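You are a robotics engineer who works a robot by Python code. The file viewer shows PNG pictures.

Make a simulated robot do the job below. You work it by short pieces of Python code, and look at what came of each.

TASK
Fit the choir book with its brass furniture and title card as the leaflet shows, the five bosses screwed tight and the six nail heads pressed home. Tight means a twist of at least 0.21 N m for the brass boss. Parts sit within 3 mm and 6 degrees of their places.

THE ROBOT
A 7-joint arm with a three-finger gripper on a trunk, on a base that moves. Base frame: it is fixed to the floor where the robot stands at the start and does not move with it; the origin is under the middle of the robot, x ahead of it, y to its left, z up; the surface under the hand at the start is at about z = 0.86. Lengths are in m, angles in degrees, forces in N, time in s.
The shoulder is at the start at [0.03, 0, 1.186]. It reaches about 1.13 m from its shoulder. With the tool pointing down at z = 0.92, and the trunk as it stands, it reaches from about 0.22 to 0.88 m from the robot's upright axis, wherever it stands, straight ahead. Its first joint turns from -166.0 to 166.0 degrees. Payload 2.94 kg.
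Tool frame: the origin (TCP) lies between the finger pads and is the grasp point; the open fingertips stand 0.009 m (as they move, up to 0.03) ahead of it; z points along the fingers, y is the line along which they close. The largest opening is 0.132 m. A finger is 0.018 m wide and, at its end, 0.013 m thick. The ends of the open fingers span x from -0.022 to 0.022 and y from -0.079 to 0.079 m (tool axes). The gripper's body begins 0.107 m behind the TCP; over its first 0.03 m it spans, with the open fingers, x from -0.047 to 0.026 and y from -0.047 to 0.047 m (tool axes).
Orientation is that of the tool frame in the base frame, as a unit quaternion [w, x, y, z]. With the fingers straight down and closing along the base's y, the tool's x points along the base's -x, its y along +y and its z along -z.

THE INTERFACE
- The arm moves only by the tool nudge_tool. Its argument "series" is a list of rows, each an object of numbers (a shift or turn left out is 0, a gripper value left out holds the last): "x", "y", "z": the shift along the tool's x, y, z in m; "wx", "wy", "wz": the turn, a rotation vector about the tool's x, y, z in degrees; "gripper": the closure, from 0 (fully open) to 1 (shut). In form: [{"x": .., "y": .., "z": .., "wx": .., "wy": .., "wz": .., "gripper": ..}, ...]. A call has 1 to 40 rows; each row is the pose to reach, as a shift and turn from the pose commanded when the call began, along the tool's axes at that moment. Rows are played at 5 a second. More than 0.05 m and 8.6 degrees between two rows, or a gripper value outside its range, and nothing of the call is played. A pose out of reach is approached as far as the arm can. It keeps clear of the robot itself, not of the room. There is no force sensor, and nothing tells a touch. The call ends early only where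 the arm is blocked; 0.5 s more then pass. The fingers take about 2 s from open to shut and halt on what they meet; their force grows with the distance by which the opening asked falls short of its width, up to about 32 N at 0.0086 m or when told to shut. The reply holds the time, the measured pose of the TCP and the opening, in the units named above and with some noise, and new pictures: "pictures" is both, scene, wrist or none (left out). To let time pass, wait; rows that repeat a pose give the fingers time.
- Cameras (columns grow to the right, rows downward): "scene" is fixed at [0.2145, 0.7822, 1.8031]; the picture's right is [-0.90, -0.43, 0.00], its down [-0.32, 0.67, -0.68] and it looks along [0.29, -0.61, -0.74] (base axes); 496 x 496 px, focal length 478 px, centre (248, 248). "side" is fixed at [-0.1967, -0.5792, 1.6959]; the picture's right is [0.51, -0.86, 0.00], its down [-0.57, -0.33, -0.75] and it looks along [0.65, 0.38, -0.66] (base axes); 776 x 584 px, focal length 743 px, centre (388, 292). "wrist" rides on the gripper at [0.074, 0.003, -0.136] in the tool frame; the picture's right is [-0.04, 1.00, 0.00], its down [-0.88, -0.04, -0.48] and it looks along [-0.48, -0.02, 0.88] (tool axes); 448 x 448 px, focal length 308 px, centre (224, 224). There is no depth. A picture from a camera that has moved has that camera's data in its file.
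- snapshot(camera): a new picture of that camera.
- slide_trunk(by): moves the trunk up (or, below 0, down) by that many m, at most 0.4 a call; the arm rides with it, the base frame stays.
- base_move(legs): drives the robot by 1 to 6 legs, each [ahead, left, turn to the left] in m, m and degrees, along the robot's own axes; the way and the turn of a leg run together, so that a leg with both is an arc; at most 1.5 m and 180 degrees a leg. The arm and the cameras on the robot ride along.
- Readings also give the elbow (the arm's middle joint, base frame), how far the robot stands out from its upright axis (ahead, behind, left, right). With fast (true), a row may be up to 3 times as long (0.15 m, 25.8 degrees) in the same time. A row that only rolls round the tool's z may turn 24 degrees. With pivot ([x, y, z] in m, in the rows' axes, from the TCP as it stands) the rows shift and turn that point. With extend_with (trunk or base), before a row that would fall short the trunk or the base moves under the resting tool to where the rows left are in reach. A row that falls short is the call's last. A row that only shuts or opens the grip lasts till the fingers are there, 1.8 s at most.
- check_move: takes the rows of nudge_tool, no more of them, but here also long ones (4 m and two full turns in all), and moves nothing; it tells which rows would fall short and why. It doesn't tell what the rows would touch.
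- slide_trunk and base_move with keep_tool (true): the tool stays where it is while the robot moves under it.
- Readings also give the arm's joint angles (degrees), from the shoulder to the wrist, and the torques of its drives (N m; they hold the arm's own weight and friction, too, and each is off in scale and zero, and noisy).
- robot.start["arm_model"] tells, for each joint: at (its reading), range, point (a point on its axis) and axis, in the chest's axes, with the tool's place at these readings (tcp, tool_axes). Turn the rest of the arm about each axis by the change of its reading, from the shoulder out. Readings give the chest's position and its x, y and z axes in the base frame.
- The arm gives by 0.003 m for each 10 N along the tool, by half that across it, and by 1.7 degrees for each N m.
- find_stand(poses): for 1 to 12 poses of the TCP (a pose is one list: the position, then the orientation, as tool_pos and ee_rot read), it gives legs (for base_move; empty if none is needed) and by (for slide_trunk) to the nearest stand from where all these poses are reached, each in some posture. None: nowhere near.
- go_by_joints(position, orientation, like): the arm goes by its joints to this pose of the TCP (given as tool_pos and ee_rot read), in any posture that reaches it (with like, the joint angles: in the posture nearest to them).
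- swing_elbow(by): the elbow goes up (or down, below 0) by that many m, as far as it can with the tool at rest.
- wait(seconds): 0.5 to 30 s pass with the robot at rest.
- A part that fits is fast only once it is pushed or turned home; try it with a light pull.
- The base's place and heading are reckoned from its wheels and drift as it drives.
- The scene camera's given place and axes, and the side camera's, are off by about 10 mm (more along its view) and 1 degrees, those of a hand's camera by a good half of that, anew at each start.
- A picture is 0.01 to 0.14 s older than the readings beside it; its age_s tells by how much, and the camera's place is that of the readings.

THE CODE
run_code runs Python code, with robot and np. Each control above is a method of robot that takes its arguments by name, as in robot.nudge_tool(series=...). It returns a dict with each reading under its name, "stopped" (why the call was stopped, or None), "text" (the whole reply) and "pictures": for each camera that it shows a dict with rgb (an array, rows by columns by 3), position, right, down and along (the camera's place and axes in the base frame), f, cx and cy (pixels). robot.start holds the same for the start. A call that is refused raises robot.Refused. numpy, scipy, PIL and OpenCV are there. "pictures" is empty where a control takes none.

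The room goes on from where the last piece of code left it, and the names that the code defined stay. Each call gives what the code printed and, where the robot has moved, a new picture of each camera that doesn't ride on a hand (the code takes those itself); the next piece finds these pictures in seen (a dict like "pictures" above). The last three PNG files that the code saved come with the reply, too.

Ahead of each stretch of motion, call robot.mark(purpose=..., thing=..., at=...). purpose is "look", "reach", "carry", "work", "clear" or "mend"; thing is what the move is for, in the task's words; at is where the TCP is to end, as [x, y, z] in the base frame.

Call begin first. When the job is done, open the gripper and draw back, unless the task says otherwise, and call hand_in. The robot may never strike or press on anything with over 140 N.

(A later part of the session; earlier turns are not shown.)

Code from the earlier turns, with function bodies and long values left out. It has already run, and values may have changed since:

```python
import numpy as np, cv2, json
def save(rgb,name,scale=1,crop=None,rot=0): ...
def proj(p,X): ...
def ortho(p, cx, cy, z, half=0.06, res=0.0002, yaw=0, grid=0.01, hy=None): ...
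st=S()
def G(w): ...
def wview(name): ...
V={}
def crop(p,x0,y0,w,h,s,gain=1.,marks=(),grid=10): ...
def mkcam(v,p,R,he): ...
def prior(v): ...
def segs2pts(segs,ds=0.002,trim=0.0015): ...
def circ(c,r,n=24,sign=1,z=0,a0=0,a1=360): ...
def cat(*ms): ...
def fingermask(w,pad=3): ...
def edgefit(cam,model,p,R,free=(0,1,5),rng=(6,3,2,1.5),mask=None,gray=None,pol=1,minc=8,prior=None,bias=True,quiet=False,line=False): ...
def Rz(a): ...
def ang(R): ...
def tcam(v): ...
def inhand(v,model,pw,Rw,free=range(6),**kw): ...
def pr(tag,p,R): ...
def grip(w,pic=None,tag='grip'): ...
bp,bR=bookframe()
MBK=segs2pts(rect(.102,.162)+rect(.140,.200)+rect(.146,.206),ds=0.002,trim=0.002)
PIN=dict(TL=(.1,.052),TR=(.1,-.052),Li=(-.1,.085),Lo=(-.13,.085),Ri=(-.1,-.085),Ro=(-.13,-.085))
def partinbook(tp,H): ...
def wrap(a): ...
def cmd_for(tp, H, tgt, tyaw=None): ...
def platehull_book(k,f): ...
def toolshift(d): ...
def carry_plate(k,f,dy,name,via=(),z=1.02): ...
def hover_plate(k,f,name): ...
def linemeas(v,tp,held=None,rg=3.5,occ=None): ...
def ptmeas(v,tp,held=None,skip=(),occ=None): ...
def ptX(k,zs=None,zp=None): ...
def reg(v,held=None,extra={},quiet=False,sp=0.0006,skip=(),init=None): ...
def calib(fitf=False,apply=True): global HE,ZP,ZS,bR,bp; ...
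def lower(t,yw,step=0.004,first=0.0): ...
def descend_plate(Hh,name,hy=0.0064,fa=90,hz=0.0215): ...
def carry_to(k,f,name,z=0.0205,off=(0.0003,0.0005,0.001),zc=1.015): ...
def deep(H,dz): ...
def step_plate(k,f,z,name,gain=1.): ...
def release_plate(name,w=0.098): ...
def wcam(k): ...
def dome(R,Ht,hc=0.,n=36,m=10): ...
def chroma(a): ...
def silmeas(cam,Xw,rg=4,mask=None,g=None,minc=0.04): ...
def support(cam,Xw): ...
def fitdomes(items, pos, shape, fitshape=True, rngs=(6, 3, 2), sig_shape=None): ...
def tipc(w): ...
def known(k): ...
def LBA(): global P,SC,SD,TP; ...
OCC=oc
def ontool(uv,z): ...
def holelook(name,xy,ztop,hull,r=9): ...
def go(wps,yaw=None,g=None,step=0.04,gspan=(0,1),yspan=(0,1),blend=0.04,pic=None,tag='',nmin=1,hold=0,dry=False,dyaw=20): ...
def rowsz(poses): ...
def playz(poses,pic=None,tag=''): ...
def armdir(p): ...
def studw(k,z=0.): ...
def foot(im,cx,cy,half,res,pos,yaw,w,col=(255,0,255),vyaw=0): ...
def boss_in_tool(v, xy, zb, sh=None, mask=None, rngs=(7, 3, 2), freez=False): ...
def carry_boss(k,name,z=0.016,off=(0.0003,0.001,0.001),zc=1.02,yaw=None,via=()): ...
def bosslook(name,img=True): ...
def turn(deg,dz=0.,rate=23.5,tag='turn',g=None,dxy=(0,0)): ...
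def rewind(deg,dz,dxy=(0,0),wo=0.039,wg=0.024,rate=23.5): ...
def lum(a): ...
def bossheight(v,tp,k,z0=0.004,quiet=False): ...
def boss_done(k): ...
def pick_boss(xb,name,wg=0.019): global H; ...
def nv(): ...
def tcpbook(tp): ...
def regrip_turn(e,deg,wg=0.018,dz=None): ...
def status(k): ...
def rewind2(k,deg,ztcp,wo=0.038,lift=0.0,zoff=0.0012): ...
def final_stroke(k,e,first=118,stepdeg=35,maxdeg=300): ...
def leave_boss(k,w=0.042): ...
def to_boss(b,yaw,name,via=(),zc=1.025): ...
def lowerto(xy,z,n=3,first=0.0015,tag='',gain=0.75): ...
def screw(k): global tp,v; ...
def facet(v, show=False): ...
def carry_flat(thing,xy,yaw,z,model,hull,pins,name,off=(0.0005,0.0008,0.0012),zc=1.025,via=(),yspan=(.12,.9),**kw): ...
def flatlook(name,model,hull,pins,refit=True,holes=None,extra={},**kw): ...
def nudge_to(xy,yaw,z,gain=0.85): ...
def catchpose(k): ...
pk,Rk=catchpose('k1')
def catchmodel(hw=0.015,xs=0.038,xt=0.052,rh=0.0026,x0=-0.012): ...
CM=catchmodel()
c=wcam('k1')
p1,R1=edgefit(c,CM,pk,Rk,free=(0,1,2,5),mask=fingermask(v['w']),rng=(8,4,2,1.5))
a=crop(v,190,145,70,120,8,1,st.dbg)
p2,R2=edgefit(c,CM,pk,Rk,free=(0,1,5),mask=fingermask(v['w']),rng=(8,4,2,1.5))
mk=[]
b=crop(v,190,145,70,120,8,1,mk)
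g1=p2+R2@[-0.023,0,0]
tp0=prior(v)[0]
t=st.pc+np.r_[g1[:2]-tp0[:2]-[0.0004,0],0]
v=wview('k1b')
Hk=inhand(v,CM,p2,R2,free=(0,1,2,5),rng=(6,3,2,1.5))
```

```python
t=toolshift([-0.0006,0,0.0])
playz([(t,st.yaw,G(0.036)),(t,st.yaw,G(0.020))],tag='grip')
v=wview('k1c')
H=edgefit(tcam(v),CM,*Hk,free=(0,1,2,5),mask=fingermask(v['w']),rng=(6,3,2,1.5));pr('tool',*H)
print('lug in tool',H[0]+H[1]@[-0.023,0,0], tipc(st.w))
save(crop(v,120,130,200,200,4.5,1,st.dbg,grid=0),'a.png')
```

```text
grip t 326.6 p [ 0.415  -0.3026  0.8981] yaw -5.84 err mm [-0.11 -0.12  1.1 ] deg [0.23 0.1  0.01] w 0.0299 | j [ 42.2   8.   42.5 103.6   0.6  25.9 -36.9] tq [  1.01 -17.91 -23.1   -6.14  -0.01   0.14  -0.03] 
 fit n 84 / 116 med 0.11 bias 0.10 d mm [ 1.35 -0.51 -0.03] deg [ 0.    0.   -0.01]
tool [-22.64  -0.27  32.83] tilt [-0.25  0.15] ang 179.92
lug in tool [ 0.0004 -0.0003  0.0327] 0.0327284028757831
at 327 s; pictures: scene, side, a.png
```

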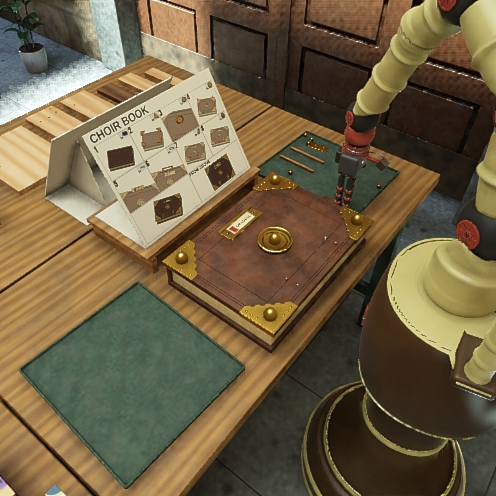

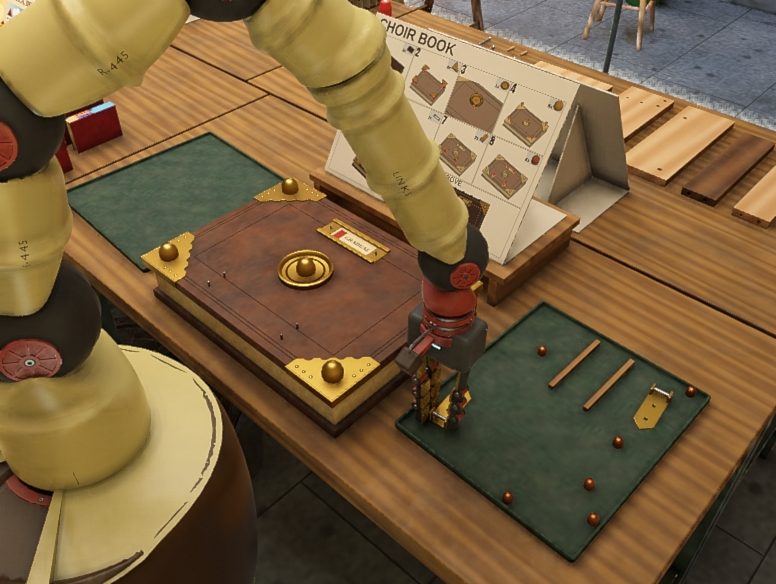

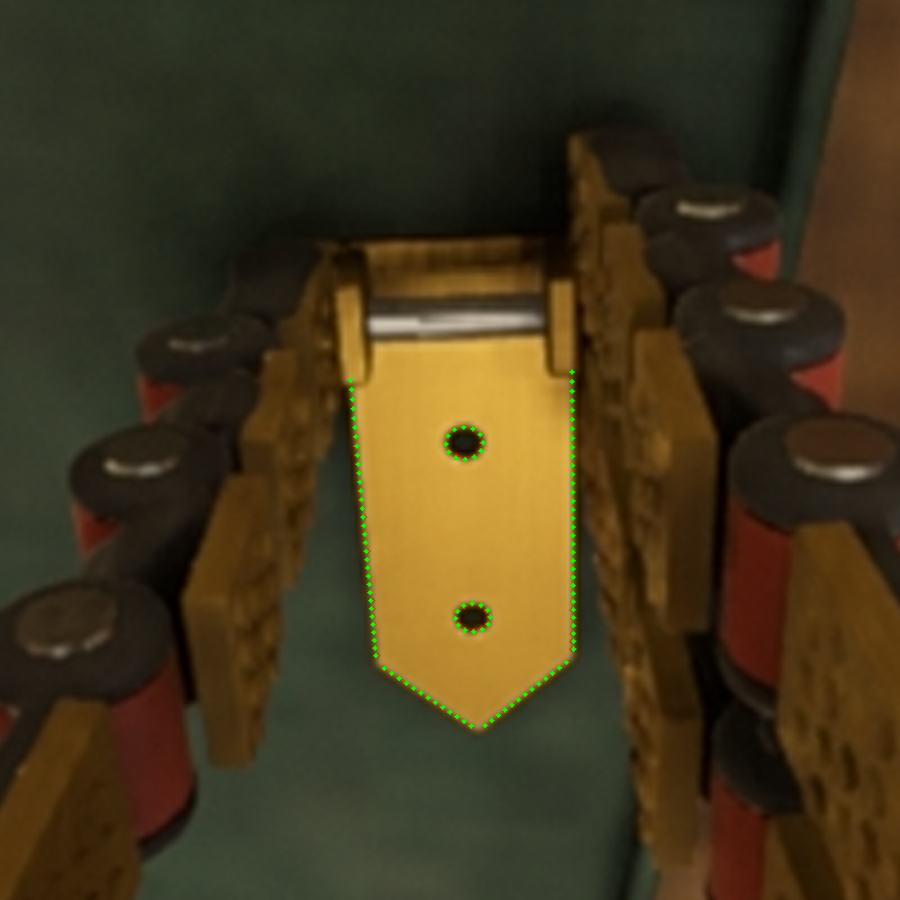

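```python
CH=np.array([[x,y,z] for x,y in ((-0.030,-0.015),(0.038,-0.015),(0.052,0),(0.038,0.015),(-0.030,0.015)) for z in (0,-0.0025)]+[[x,y,0.013] for x in(-0.030,-0.016) for y in(-0.015,0.015)])
pinsR={'Ro':(0,0),'Ri':(0.03,0)}
v,H2,tp=carry_flat('catch plate',PIN['Ro'],0.,0.0185,CM,CH,pinsR,'k1d')
```

```text
t 329.9 p [ 0.3513 -0.0618  0.9933] yaw -12.40 err mm [ 0.93 -0.41 -0.11] deg [ 0.1  -0.13 -0.06] w 0.0299 | j [ 13.1 -21.3  39.8 131.    0.3  30.4  -1. ] tq [  0.17  -7.5  -18.53  -6.78  -0.01   0.05  -0.03] 
 fit n 84 / 116 med 0.08 bias 0.11 d mm [-0.02  0.03  0.05] deg [-0.01  0.07  0.09]
tool [-22.66  -0.24  32.88] tilt [-0.32  0.14] ang -179.99
 reg k1d n 107 med 0.20 {} -prior [-1.05  0.11 -0.25] [-0.02  0.02  0.04] sd [0.19 0.44 0.4 ] -cmd [0.18 0.53 0.2 ]
in book [-130.19  -85.26   17.48] tilt [0.18 0.02] ang -0.12
   Ro hole px [223.2656 228.5246] pin px [223.6871 222.755 ] hole-pin mm [-0.19 -0.26  7.91]
   Ri hole px [225.0654 267.2221] pin px [225.4896 260.6498] hole-pin mm [-0.19 -0.32  7.82]
at 330 s; pictures: scene, side, b.png
```

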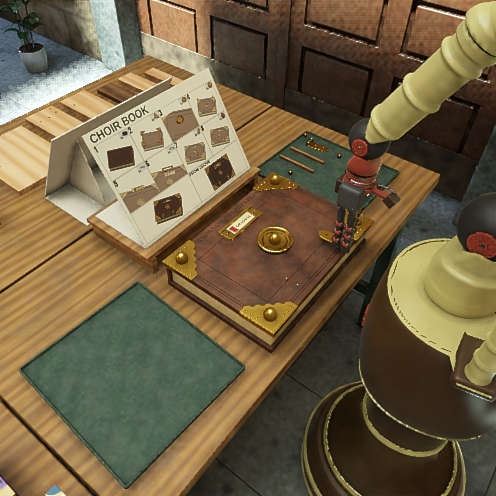

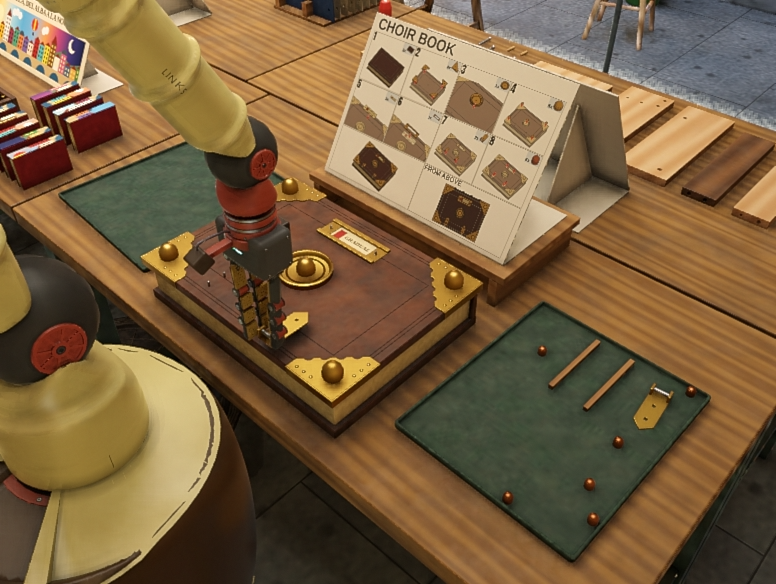

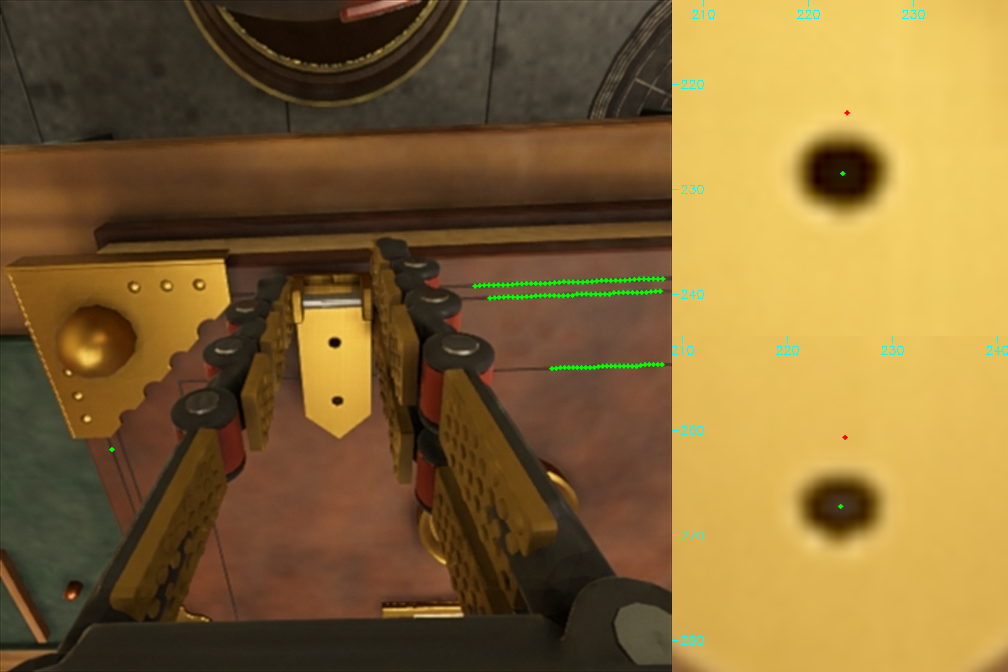

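```python
c=mkcam(v,*tp,HE);X,N=MBK;u=proj(c,X@bR.T+bp)
k=(u[:,0]>40)&(u[:,0]<200)&(u[:,1]>230)&(u[:,1]<420)
a=crop(v,40,230,160,190,3.4,1.4,[tuple(q) for q in u[k][::3]])
b=crop(v,40,230,160,190,3.4,1.4)
save(np.hstack([a,b]),'a.png')
X2,E2,n2=linemeas(v,tp,CH@H2[1].T+H2[0],3,occ=[])
print(len(X2))
for x,e,n_ in zip(X2,E2,n2):
    if e[0]<200: print(np.round(x*1000,1),np.round(e,1),np.round(((proj(c,x@bR.T+bp)-e)*n_).sum(),2),np.round(n_,2))
```

```text
117
[-140.  -182.1    0. ] [ 77.5 208.3] -0.2 [0.04 1.  ]
[-140.  -184.1    0. ] [ 74.5 207.1] 1.1 [0.04 1.  ]
[-140.  -186.1    0. ] [ 71.5 206.2] 2.1 [0.04 1.  ]
[ -72.5 -200.     0. ] [ 78.7 287.6] -0.6 [ 0.95 -0.33]
[ -70.5 -200.     0. ] [ 79.  289.7] -0.2 [ 0.95 -0.33]
[ -68.5 -200.     0. ] [ 79.6 291.7] -0.2 [ 0.95 -0.33]
[ -68.5 -206.     0. ] [ 71.7 292. ] 0.1 [ 0.94 -0.34]
[ -66.5 -206.     0. ] [ 72.7 293.9] -0.2 [ 0.94 -0.34]
[ -64.6 -206.     0. ] [ 73.4 295.8] -0.2 [ 0.94 -0.34]
[ -62.6 -206.     0. ] [ 74.  297.8] -0.1 [ 0.94 -0.34]
[ -60.6 -206.     0. ] [ 74.7 299.7] -0.1 [ 0.94 -0.34]
at 330 s; pictures: a.png
```

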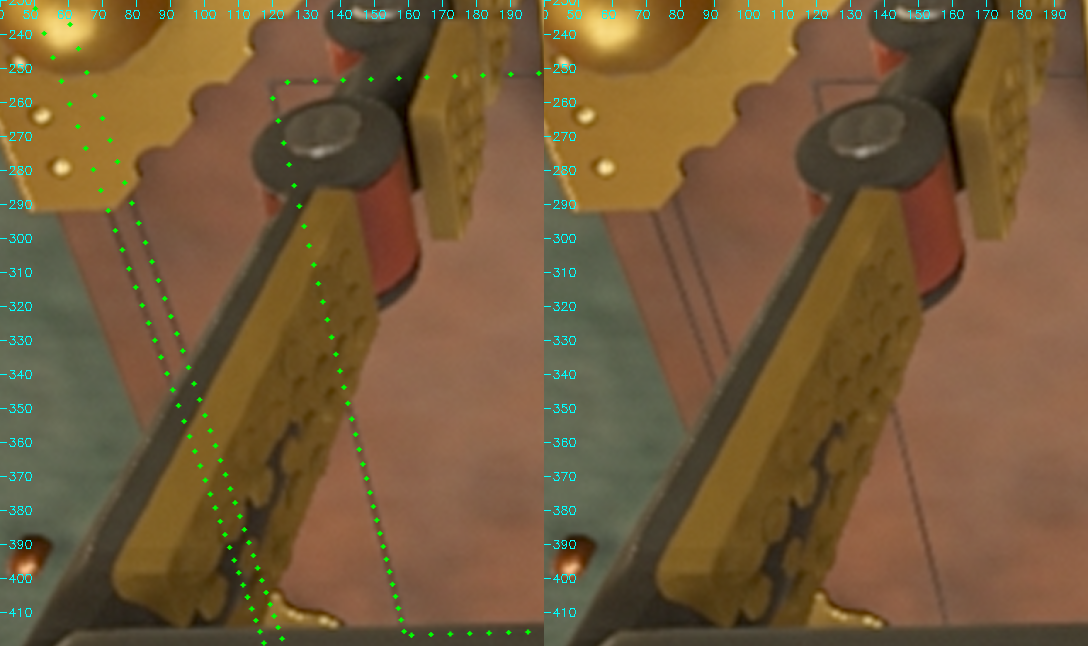

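```python
H=H2
robot.mark(purpose='carry',thing='catch plate',at=[float(st.pc[0]),float(st.pc[1]),float(bp[2]+0.0355)])
t,_=cmd_for(tp,H,[*PIN['Ro'],0.0127]);t[:2]=st.pc[:2]+0.5*(t[:2]-st.pc[:2]);print((t-st.pc)*1000)
go([t],step=0.003)
v,H2,tp=flatlook('k1e',CM,CH,pinsR,refit=False)
```

```text
[ 0.1159  0.106  -4.7772]
 t 330.7 p [ 0.3501 -0.06    0.9908] yaw -12.29 err mm [-0.39  1.28  2.17] deg [-0.01 -0.11  0.05] w 0.0299 | j [ 12.9 -21.   40.1 130.9   0.2  29.8  -0.7] tq [  0.34  -7.54 -18.25  -6.72  -0.03   0.    -0.02] 
 reg k1e n 105 med 0.19 {} -prior [ 0.09 -0.04 -0.19] [-0.01  0.02  0.  ] sd [0.18 0.43 0.39] -cmd [-0.1   1.34  2.14]
in book [-130.51  -84.44   14.67] tilt [0.13 0.11] ang -0.10
   Ro hole px [223.2656 228.5246] pin px [222.4405 225.3244] hole-pin mm [-0.51  0.56  5.1 ]
   Ri hole px [225.0654 267.2221] pin px [224.3328 263.4313] hole-pin mm [-0.51  0.51  5.04]
at 331 s; pictures: scene, side, b.png
```

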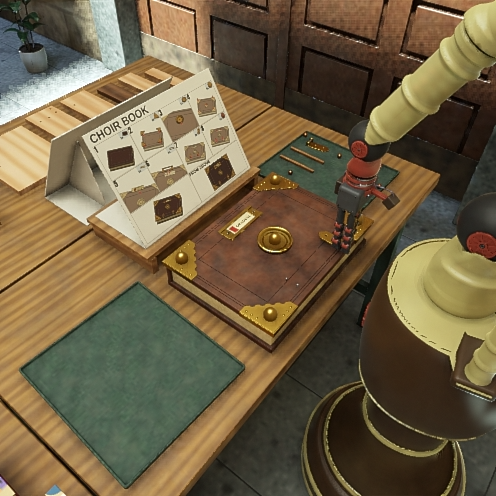

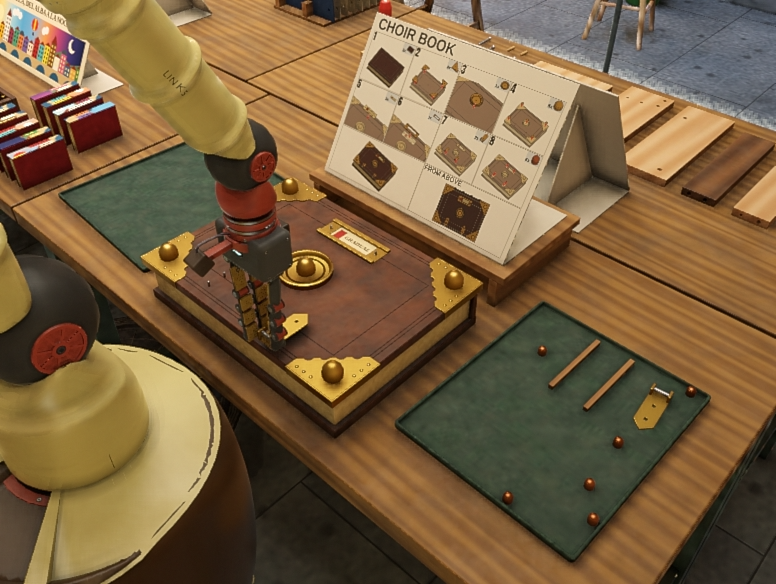

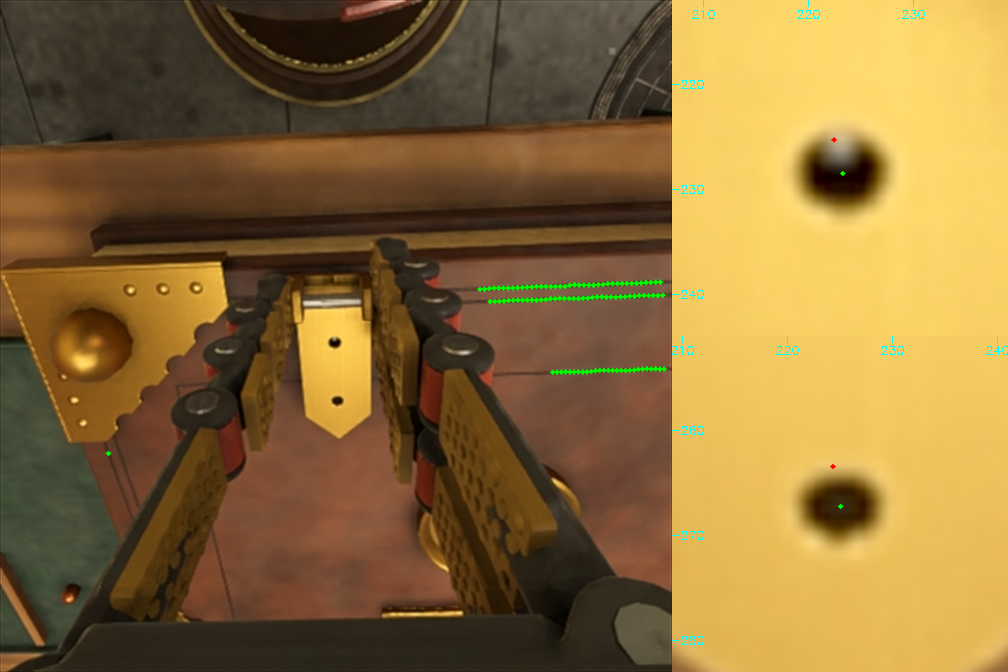

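```python
d=bR@np.array([0.0002,-0.0002,0])
t=st.pc+d+[0,0,-0.0072]
go([t],step=0.003)
v,H2,tp=flatlook('k1f',CM,CH,pinsR,refit=True)
```

```text
t 331.7 p [ 0.3514 -0.0611  0.9844] yaw -12.29 err mm [0.76 0.42 2.97] deg [ 0.1  -0.13  0.05] w 0.0299 | j [ 13.  -20.2  40.9 130.5   0.2  28.6  -0.9] tq [  1.31  -7.91 -18.4   -6.52  -0.01   0.03  -0.07] 
 fit n 85 / 116 med 0.06 bias -0.07 d mm [-0.2  -0.06 -0.01] deg [ 0.02 -0.05 -0.08]
tool [-22.86  -0.3   32.87] tilt [-0.27  0.17] ang 179.93
 reg k1f n 98 med 0.20 {} -prior [-0.18  0.08 -0.34] [-0.01  0.02  0.01] sd [0.17 0.43 0.39] -cmd [0.62 0.39 1.81]
in book [-129.24  -85.43    7.11] tilt [0.15 0.07] ang -0.00
   Ro hole px [223.1806 228.8099] pin px [223.814  229.6663] hole-pin mm [ 0.76 -0.43 -2.45]
   Ri hole px [225.0489 267.4933] pin px [225.6633 268.8382] hole-pin mm [ 0.76 -0.43 -2.53]
at 332 s; pictures: scene, side, b.png
```

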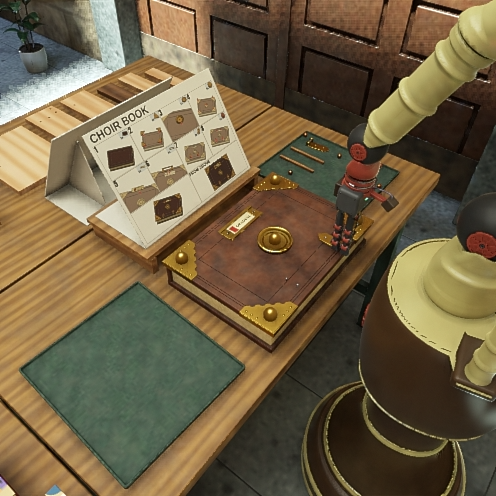

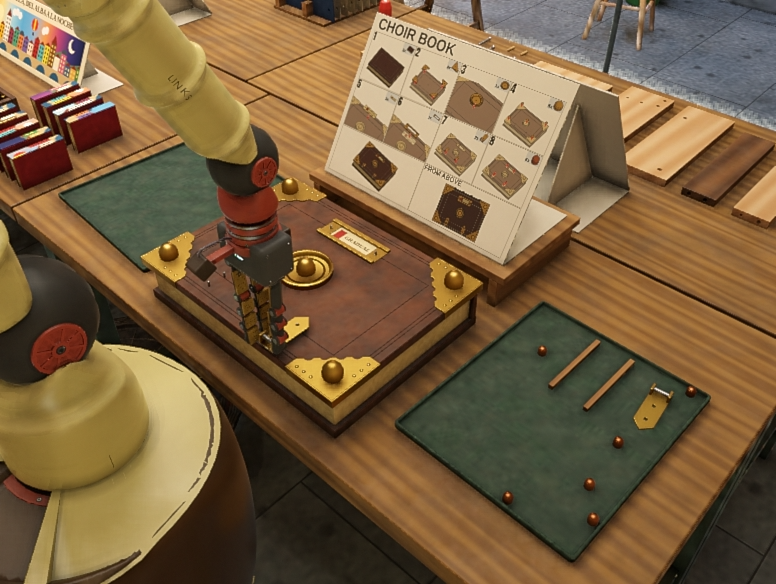

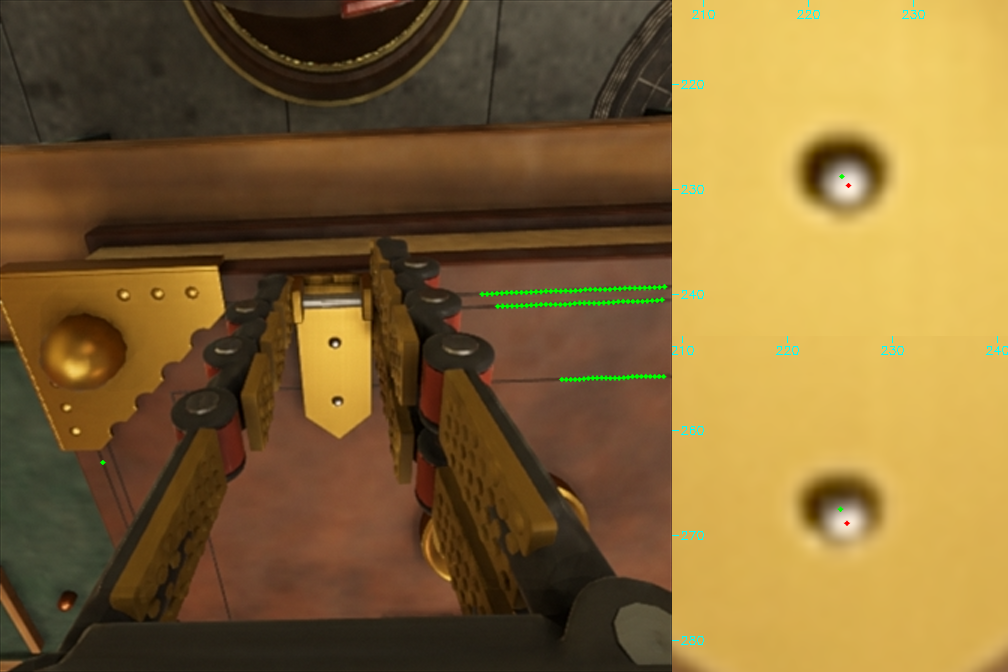

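```python
H=H2
d=bR@np.array([-0.0004,0.0001,0])
t=st.pc+d+[0,0,-0.0048]
go([t],step=0.003)
v,H2,tp=flatlook('k1g',CM,CH,pinsR,refit=True)
```

```text
t 332.4 p [ 0.3519 -0.0604  0.979 ] yaw -12.29 err mm [1.63 0.94 2.37] deg [ 0.1  -0.13  0.05] w 0.0299 | j [ 12.9 -19.8  41.5 130.4   0.3  27.8  -0.9] tq [  1.46  -6.66 -17.32  -6.53   0.12  -0.06  -0.11] 
 fit n 84 / 116 med 0.08 bias -0.09 d mm [0.09 0.01 0.01] deg [ 0.   -0.11  0.04]
tool [-22.77  -0.3   32.88] tilt [-0.15  0.17] ang 179.97
 reg k1g n 94 med 0.10 {} -prior [-0.12 -0.09 -0.06] [ 0.    0.   -0.02] sd [0.17 0.43 0.37] -cmd [1.1  0.77 1.99]
in book [-129.33  -84.86    2.49] tilt [0.02 0.11] ang -0.04
   Ro hole px [223.1865 228.6827] pin px [222.8871 233.4863] hole-pin mm [ 0.67  0.14 -7.07]
   Ri hole px [225.0224 267.435 ] pin px [224.8325 273.1637] hole-pin mm [ 0.67  0.12 -7.09]
at 332 s; pictures: scene, side, b.png
```

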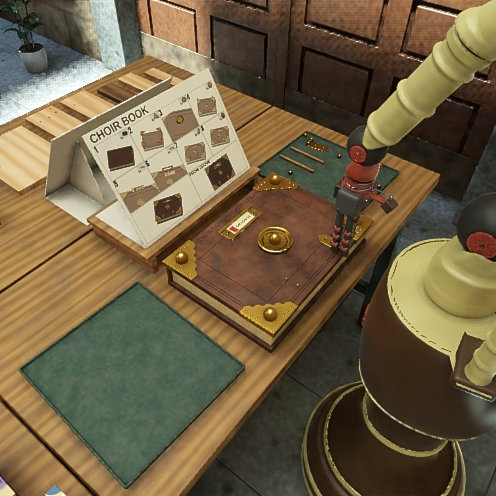

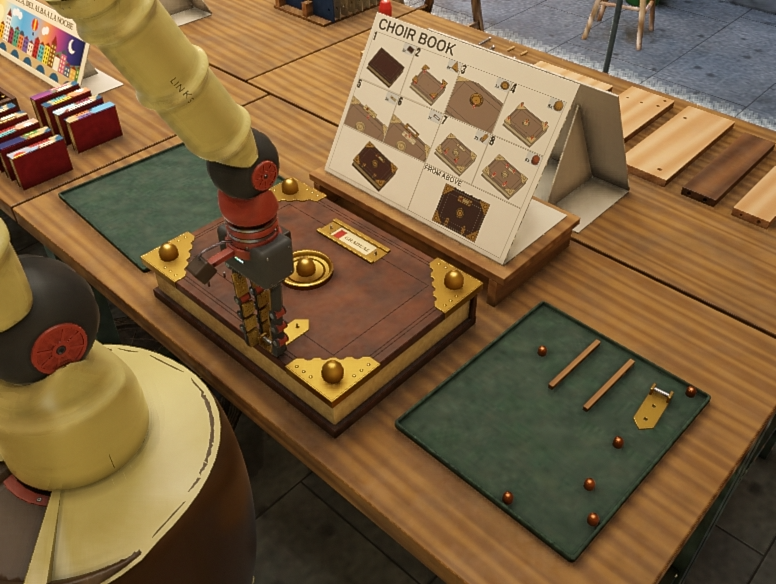

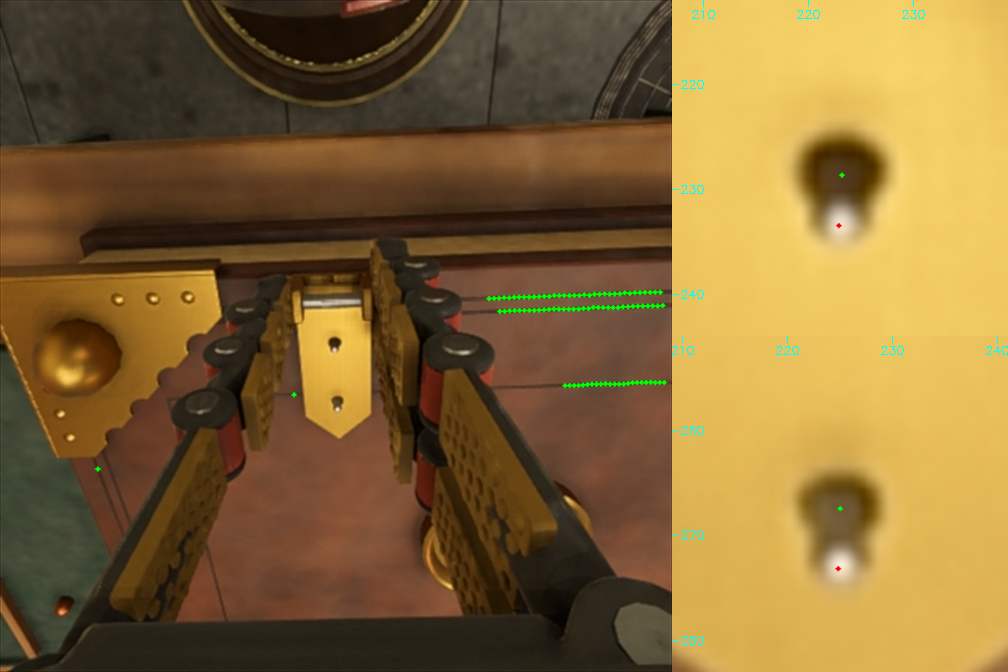

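```python
robot.mark(purpose='clear',thing='catch plate',at=[float(st.pc[0]),float(st.pc[1]),1.02])
grip(0.042)
pk2,Rk2=catchpose('k2');g2=pk2+Rk2@[-0.023,0,0];print(g2,ang(Rk2))
yw=wrap(ang(Rk2)-180)
t=np.r_[g2[:2]-[0.0005,0.0008],0.944]
robot.mark(purpose='reach',thing='catch plate',at=[float(g2[0]),float(g2[1]),0.898])
w=[np.r_[st.pc[:2],1.032],np.r_[0.45,-0.30,1.025],np.r_[t[:2]+[-0.01,0.015],0.975],t]
print(go(w,yaw=yw,step=0.045,yspan=(.1,.9),blend=0.035,dry=True))
go(w,yaw=yw,step=0.045,yspan=(.1,.9),blend=0.035)
v=wview('k2');c=wcam('k2')
p2,R2=edgefit(c,CM,pk2,Rk2,free=(0,1,5),mask=fingermask(v['w']),rng=(8,4,2,1.5));pr('k2',p2,R2)
save(crop(v,0,0,448,448,2,1,st.dbg,grid=0),'a.png')
g2=p2+R2@[-0.023,0,0];print(g2,prior(v)[0])
im=ortho(c,g2[0],g2[1],0.8655,0.07,0.0002);save(foot(im,g2[0],g2[1],0.07,0.0002,g2,yw,0.042),'b.png')
```

```text
grip t 333.3 p [ 0.3519 -0.0601  0.9789] yaw -12.29 err mm [1.63 1.24 2.27] deg [ 0.1  -0.13  0.05] w 0.042 | j [ 13.  -19.8  41.5 130.4   0.2  27.7  -0.9] tq [  0.34  -7.6  -18.28  -6.47  -0.05   0.22   0.03] 
[ 0.619  -0.5587  0.8656] 173.42400901983657
every row is in reach
 t 337.7 p [ 0.6197 -0.5592  0.9448] yaw -6.77 err mm [1.18 0.27 0.8 ] deg [ 0.24  0.22 -0.19] w 0.042 | j [ 46.1  49.1  17.9  52.4   0.   60.4 -39.3] tq [  0.76 -32.21 -31.27 -10.12  -0.03   0.13  -0.01] 
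 fit n 116 / 116 med 0.07 bias 0.07 d mm [0.7  0.03 0.  ] deg [0.   0.   0.01]
k2 [ 596.87 -556.    865.57] tilt [0. 0.] ang 173.43
[ 0.6197 -0.5586  0.8656] [ 0.6198 -0.5596  0.9453]
at 338 s; pictures: scene, side, a.png, b.png
```

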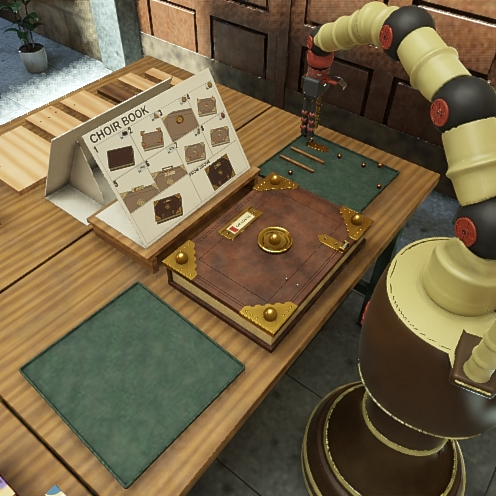

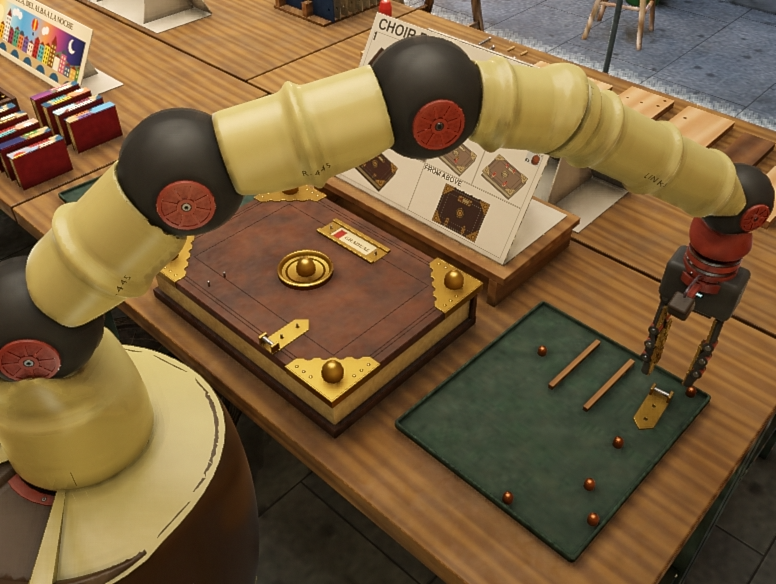

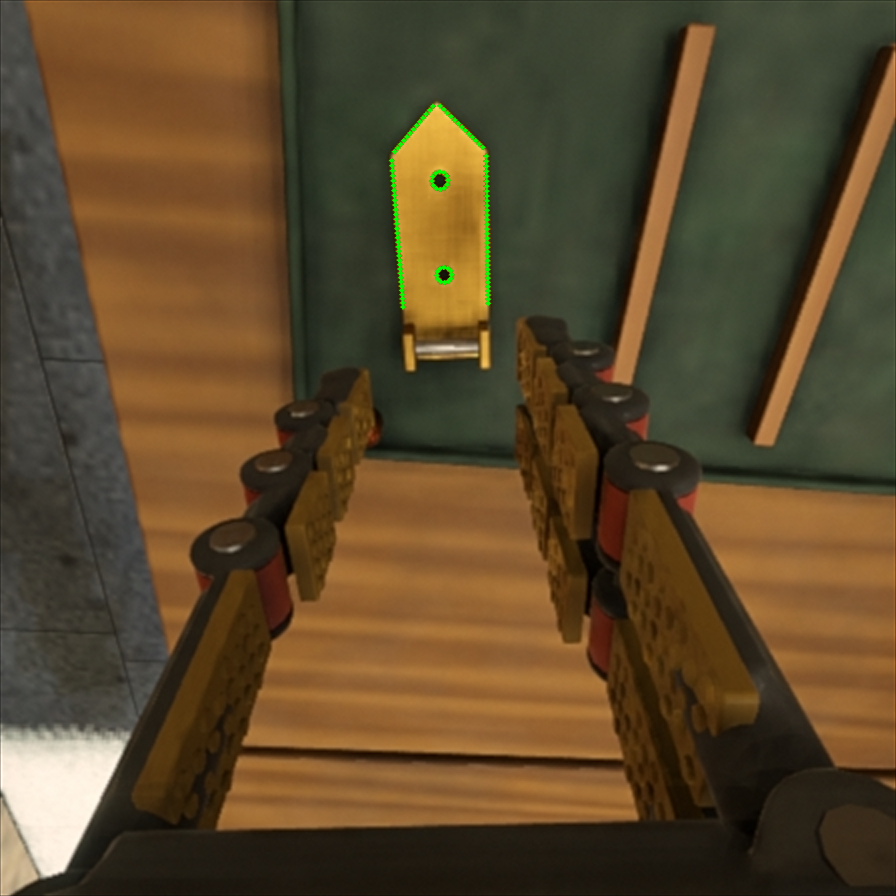

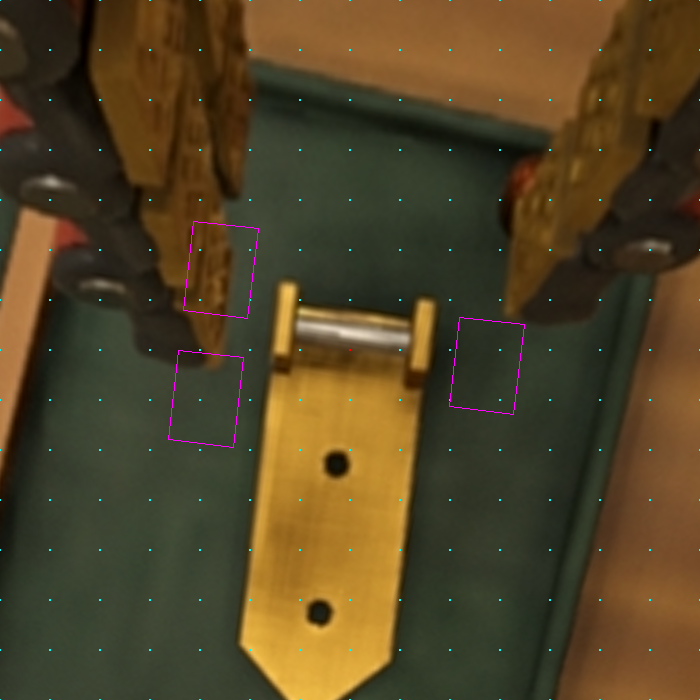

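```python
tp0=prior(v)[0]
t=st.pc+np.r_[0.8*(g2[:2]-tp0[:2]),0];t[2]=0.8970
robot.mark(purpose='reach',thing='catch plate',at=[float(x) for x in t])
go([t],yaw=-6.5,step=0.02)
v=wview('k2b')
Hk=inhand(v,CM,p2,R2,free=(0,1,2,5),rng=(6,3,2,1.5));pr('tool',*Hk)
print('lug in tool',Hk[0]+Hk[1]@[-0.023,0,0], tipc(st.w))
save(crop(v,0,0,448,448,2,1,st.dbg,grid=0),'a.png')
```

```text
t 338.9 p [ 0.6203 -0.5582  0.8987] yaw -6.77 err mm [1.86 0.5  1.7 ] deg [ 0.24  0.22 -0.27] w 0.042 | j [ 46.   52.1  19.   51.6   0.   57.1 -39.2] tq [  1.1  -32.03 -31.33 -10.17   0.03   0.18  -0.09] 
 fit n 116 / 116 med 0.06 bias -0.05 d mm [ 0.21  0.2  -0.82] deg [0.   0.   0.08]
tool [23.63 -0.47 32.3 ] tilt [0.25 0.14] ang -0.16
lug in tool [ 0.0006 -0.0004  0.0322] 0.0327307323229917
at 339 s; pictures: scene, side, a.png
```

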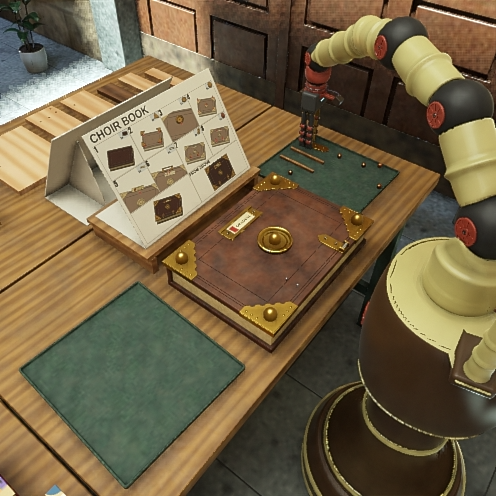

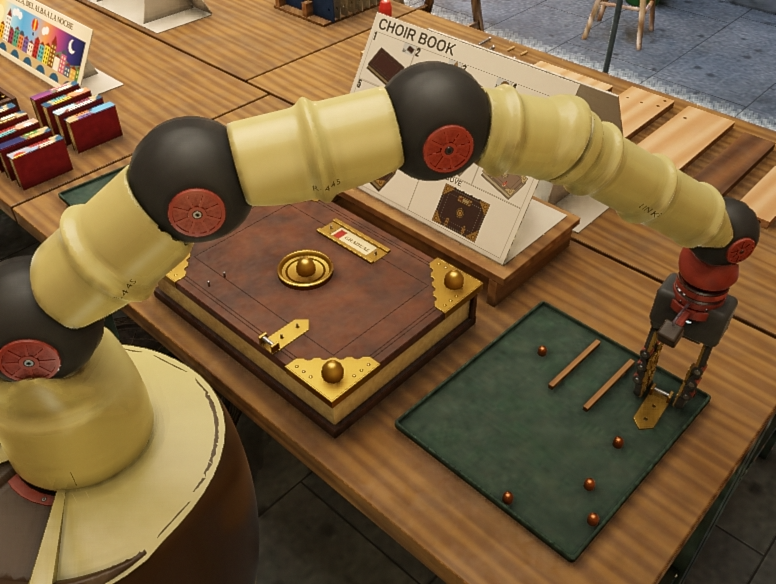

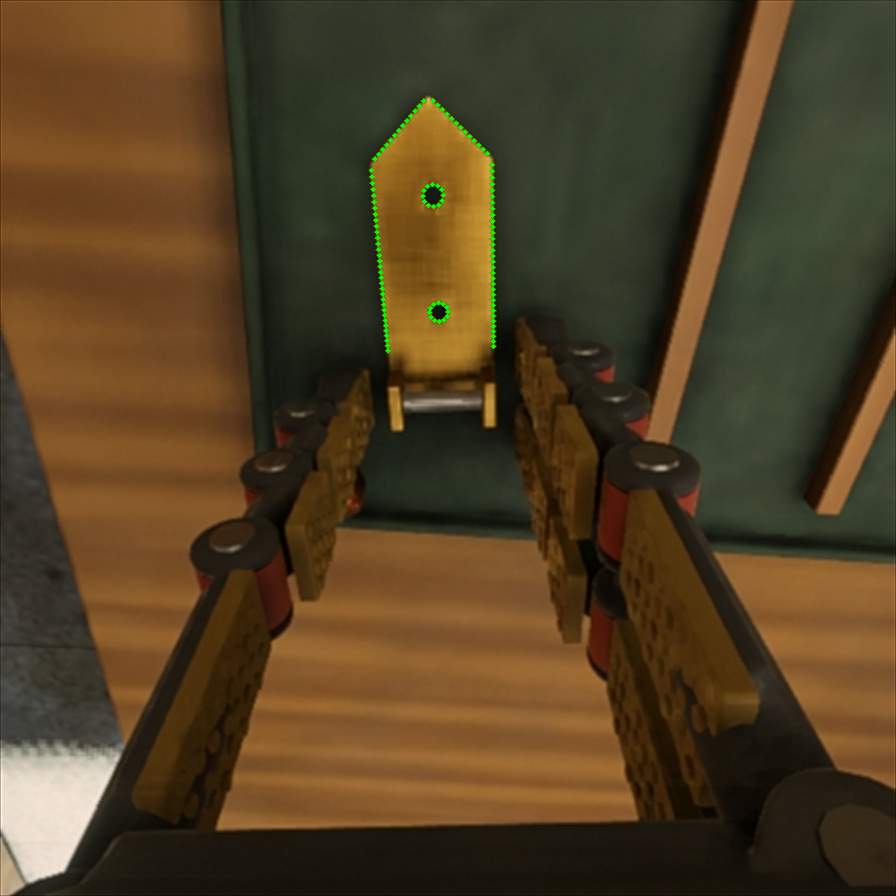

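```python
grip(0.020)
v=wview('k2c')
H=edgefit(tcam(v),CM,*Hk,free=(0,1,2,5),mask=fingermask(v['w']),rng=(6,3,2,1.5));pr('tool',*H)
lug=H[0]+H[1]@[-0.023,0,0];print('lug in tool',lug)
pinsL={'Lo':(0,0),'Li':(0.03,0)}
OCC.append(CH+[-0.130,-0.085,0.0025])
if abs(st.w-0.03)<0.002 and abs(lug[0])<0.002:
    v,H2,tp=carry_flat('catch plate',PIN['Lo'],0.,0.0165,CM,CH,pinsL,'k2d',yspan=(.07,.95),step=0.042) if False else carry_flat('catch plate',PIN['Lo'],0.,0.0175,CM,CH,pinsL,'k2d',yspan=(.08,.95))
```

```text
grip t 340.4 p [ 0.6205 -0.5581  0.8988] yaw -6.42 err mm [2.06 0.6  1.8 ] deg [0.13 0.34 0.08] w 0.0299 | j [ 46.   52.1  19.   51.6   0.   57.2 -39.7] tq [  1.63 -33.03 -31.18  -9.8    0.06   0.15  -0.08] 
 fit n 109 / 116 med 0.06 bias -0.02 d mm [ 0.88  0.29 -0.14] deg [0.   0.   0.46]
tool [24.51 -0.18 32.16] tilt [0.25 0.14] ang 0.31
lug in tool [ 0.0015 -0.0003  0.0321]
 t 346.7 p [0.3865 0.1062 0.994 ] yaw 167.94 err mm [2.01 1.67 2.32] deg [-0.11  0.01 -0.11] w 0.0299 | j [ -19.   -15.6   39.6  124.3    0.    31.5 -149. ] tq [  0.78  -9.44 -19.74  -7.41  -0.1   -0.01   0.04] 
 fit n 109 / 116 med 0.06 bias -0.07 d mm [ 0.02 -0.02  0.07] deg [-0.    0.01 -0.01]
tool [24.54 -0.2  32.23] tilt [0.24 0.14] ang 0.30
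 reg k2d n 206 med 0.10 {} -prior [0.35 0.13 0.  ] [ 0.03 -0.01  0.03] sd [0.11 0.23 0.31] -cmd [2.43 0.96 1.66]
in book [-128.11   85.5    17.9 ] tilt [ 0.16 -0.07] ang -0.08
   Lo hole px [219.8722 154.5272] pin px [221.0458 153.711 ] hole-pin mm [1.89 0.5  8.34]
   Li hole px [217.4651  95.9169] pin px [218.7835  97.9913] hole-pin mm [1.89 0.46 8.25]
at 347 s; pictures: scene, side, b.png
```

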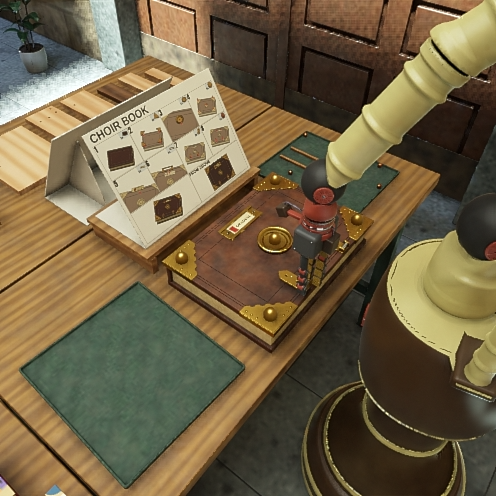

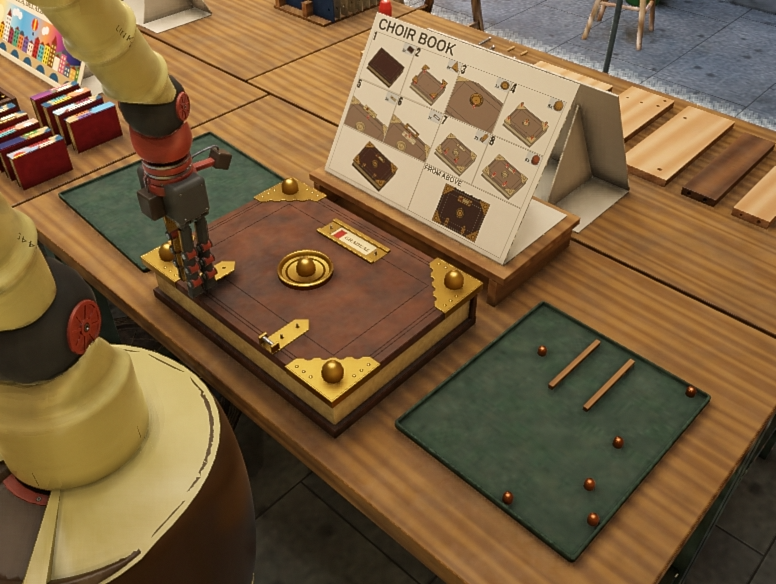

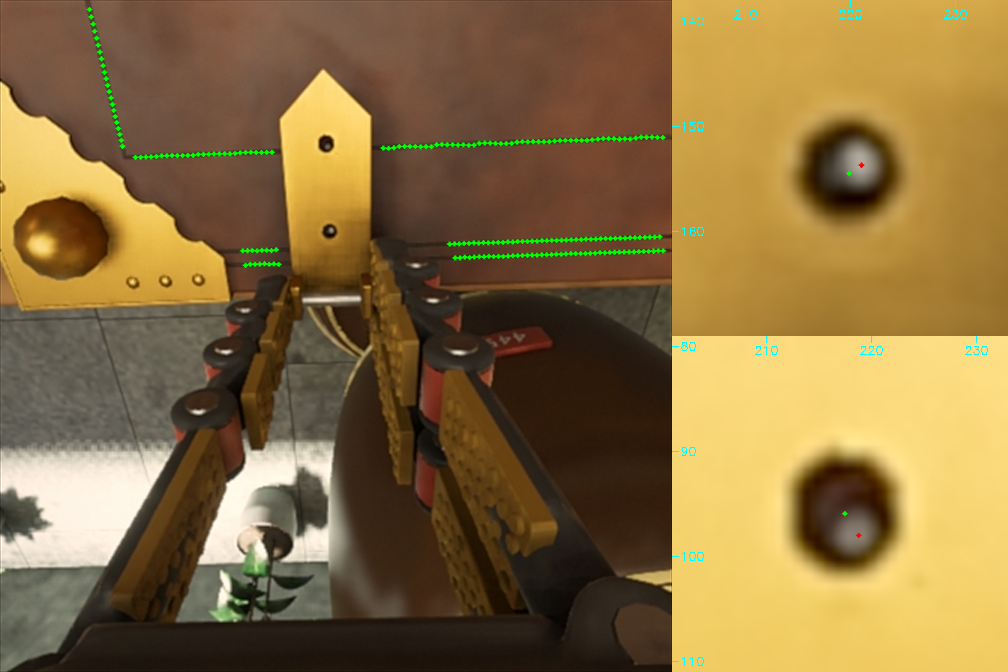

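```python
H=H2
robot.mark(purpose='carry',thing='catch plate',at=[float(st.pc[0]),float(st.pc[1]),float(bp[2]+0.035)])
nudge_to((PIN['Lo'][0]-0.0002,PIN['Lo'][1]),0.,0.0132,gain=0.85)
v,H2,tp=flatlook('k2e',CM,CH,pinsL,refit=False)
```

```text
d [-1.84 -0.07 -4.7 ] dyaw 0.08
 t 348.0 p [0.3831 0.1057 0.9881] yaw 167.94 err mm [0.45 1.24 1.12] deg [-0.11  0.01 -0.19] w 0.0299 | j [ -19.   -15.6   40.1  124.7   -0.1   30.7 -148.9] tq [  1.41  -9.86 -19.95  -6.9    0.     0.03  -0.06] 
 reg k2e n 204 med 0.10 {} -prior [ 0.49  0.17 -0.17] [ 0.01 -0.01 -0.02] sd [0.1  0.22 0.29] -cmd [1.64 0.18 2.19]
in book [-130.49   84.13   13.73] tilt [ 0.16 -0.1 ] ang -0.08
   Lo hole px [219.8722 154.5272] pin px [218.381 151.653] hole-pin mm [-0.49 -0.87  4.17]
   Li hole px [217.4651  95.9169] pin px [215.812   94.0754] hole-pin mm [-0.49 -0.91  4.09]
at 348 s; pictures: scene, side, b.png
```

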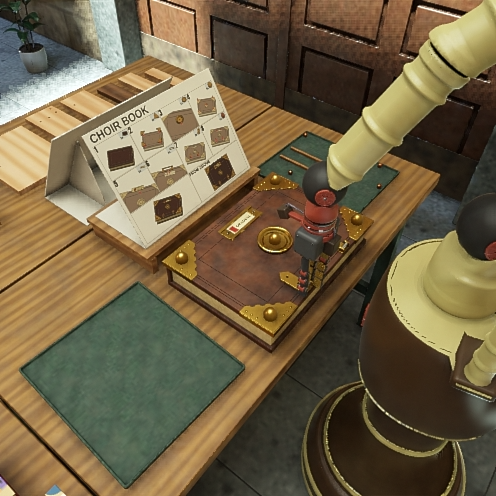

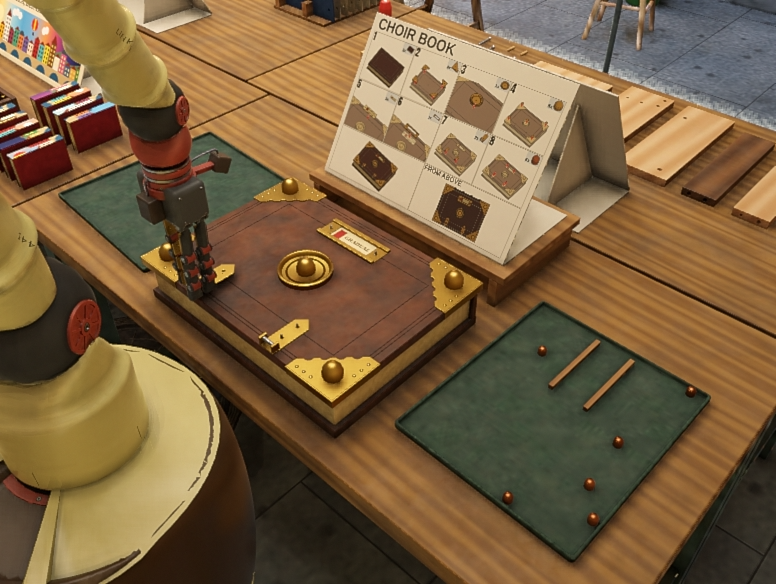

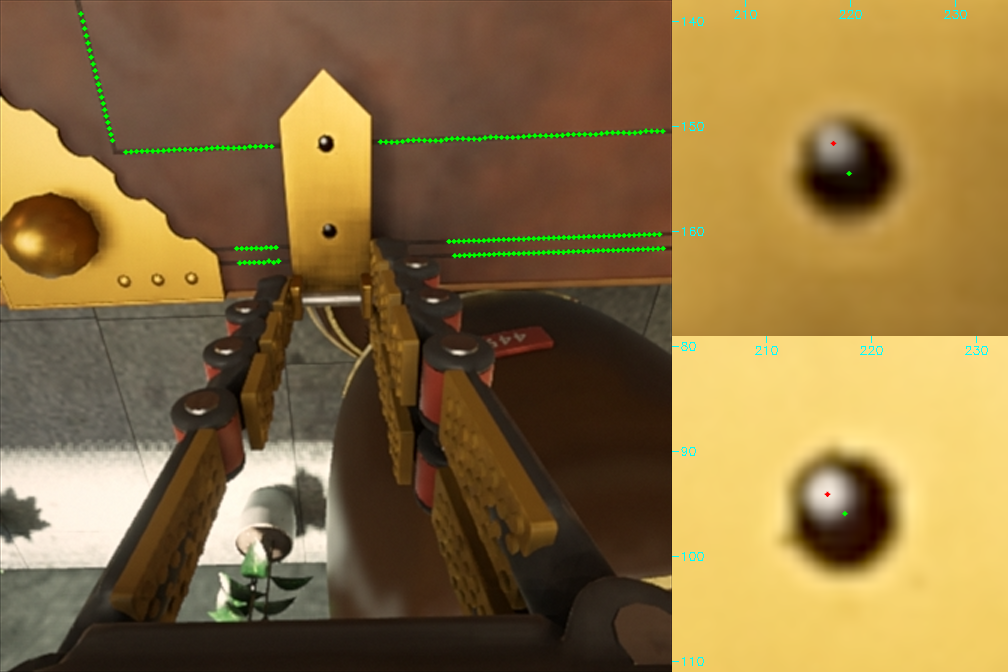

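```python
d=bR@np.array([0.0001,0.0005,0])
a=st.pc+d+[0,0,-0.001];t=st.pc+d+[0,0,-0.0062]
playz([(a,st.yaw,None),((a+t)/2,st.yaw,None),(t,st.yaw,None)])
v,H2,tp=flatlook('k2f',CM,CH,pinsL,refit=True)
```

```text
t 349.1 p [0.3834 0.106  0.9819] yaw 167.94 err mm [0.55 1.07 1.12] deg [-0.11  0.01 -0.19] w 0.0299 | j [ -19.1  -15.    40.8  124.5    0.    29.6 -148.9] tq [  0.98  -9.8  -19.85  -6.68  -0.07   0.52   0.08] 
 fit n 109 / 116 med 0.06 bias -0.13 d mm [ 0.04 -0.02  0.01] deg [-0.02  0.01  0.04]
tool [24.57 -0.22 32.24] tilt [0.23 0.12] ang 0.34
 reg k2f n 199 med 0.10 {} -prior [ 0.89 -0.2  -0.13] [ 0.01 -0.01  0.05] sd [0.09 0.21 0.27] -cmd [1.45 0.25 0.99]
in book [-130.56   84.7     6.32] tilt [ 0.16 -0.1 ] ang -0.09
   Lo hole px [219.8308 154.46  ] pin px [219.1517 155.1269] hole-pin mm [-0.56 -0.3  -3.24]
   Li hole px [217.4605  95.8397] pin px [216.5729  95.3952] hole-pin mm [-0.56 -0.35 -3.33]
at 349 s; pictures: scene, side, b.png
```

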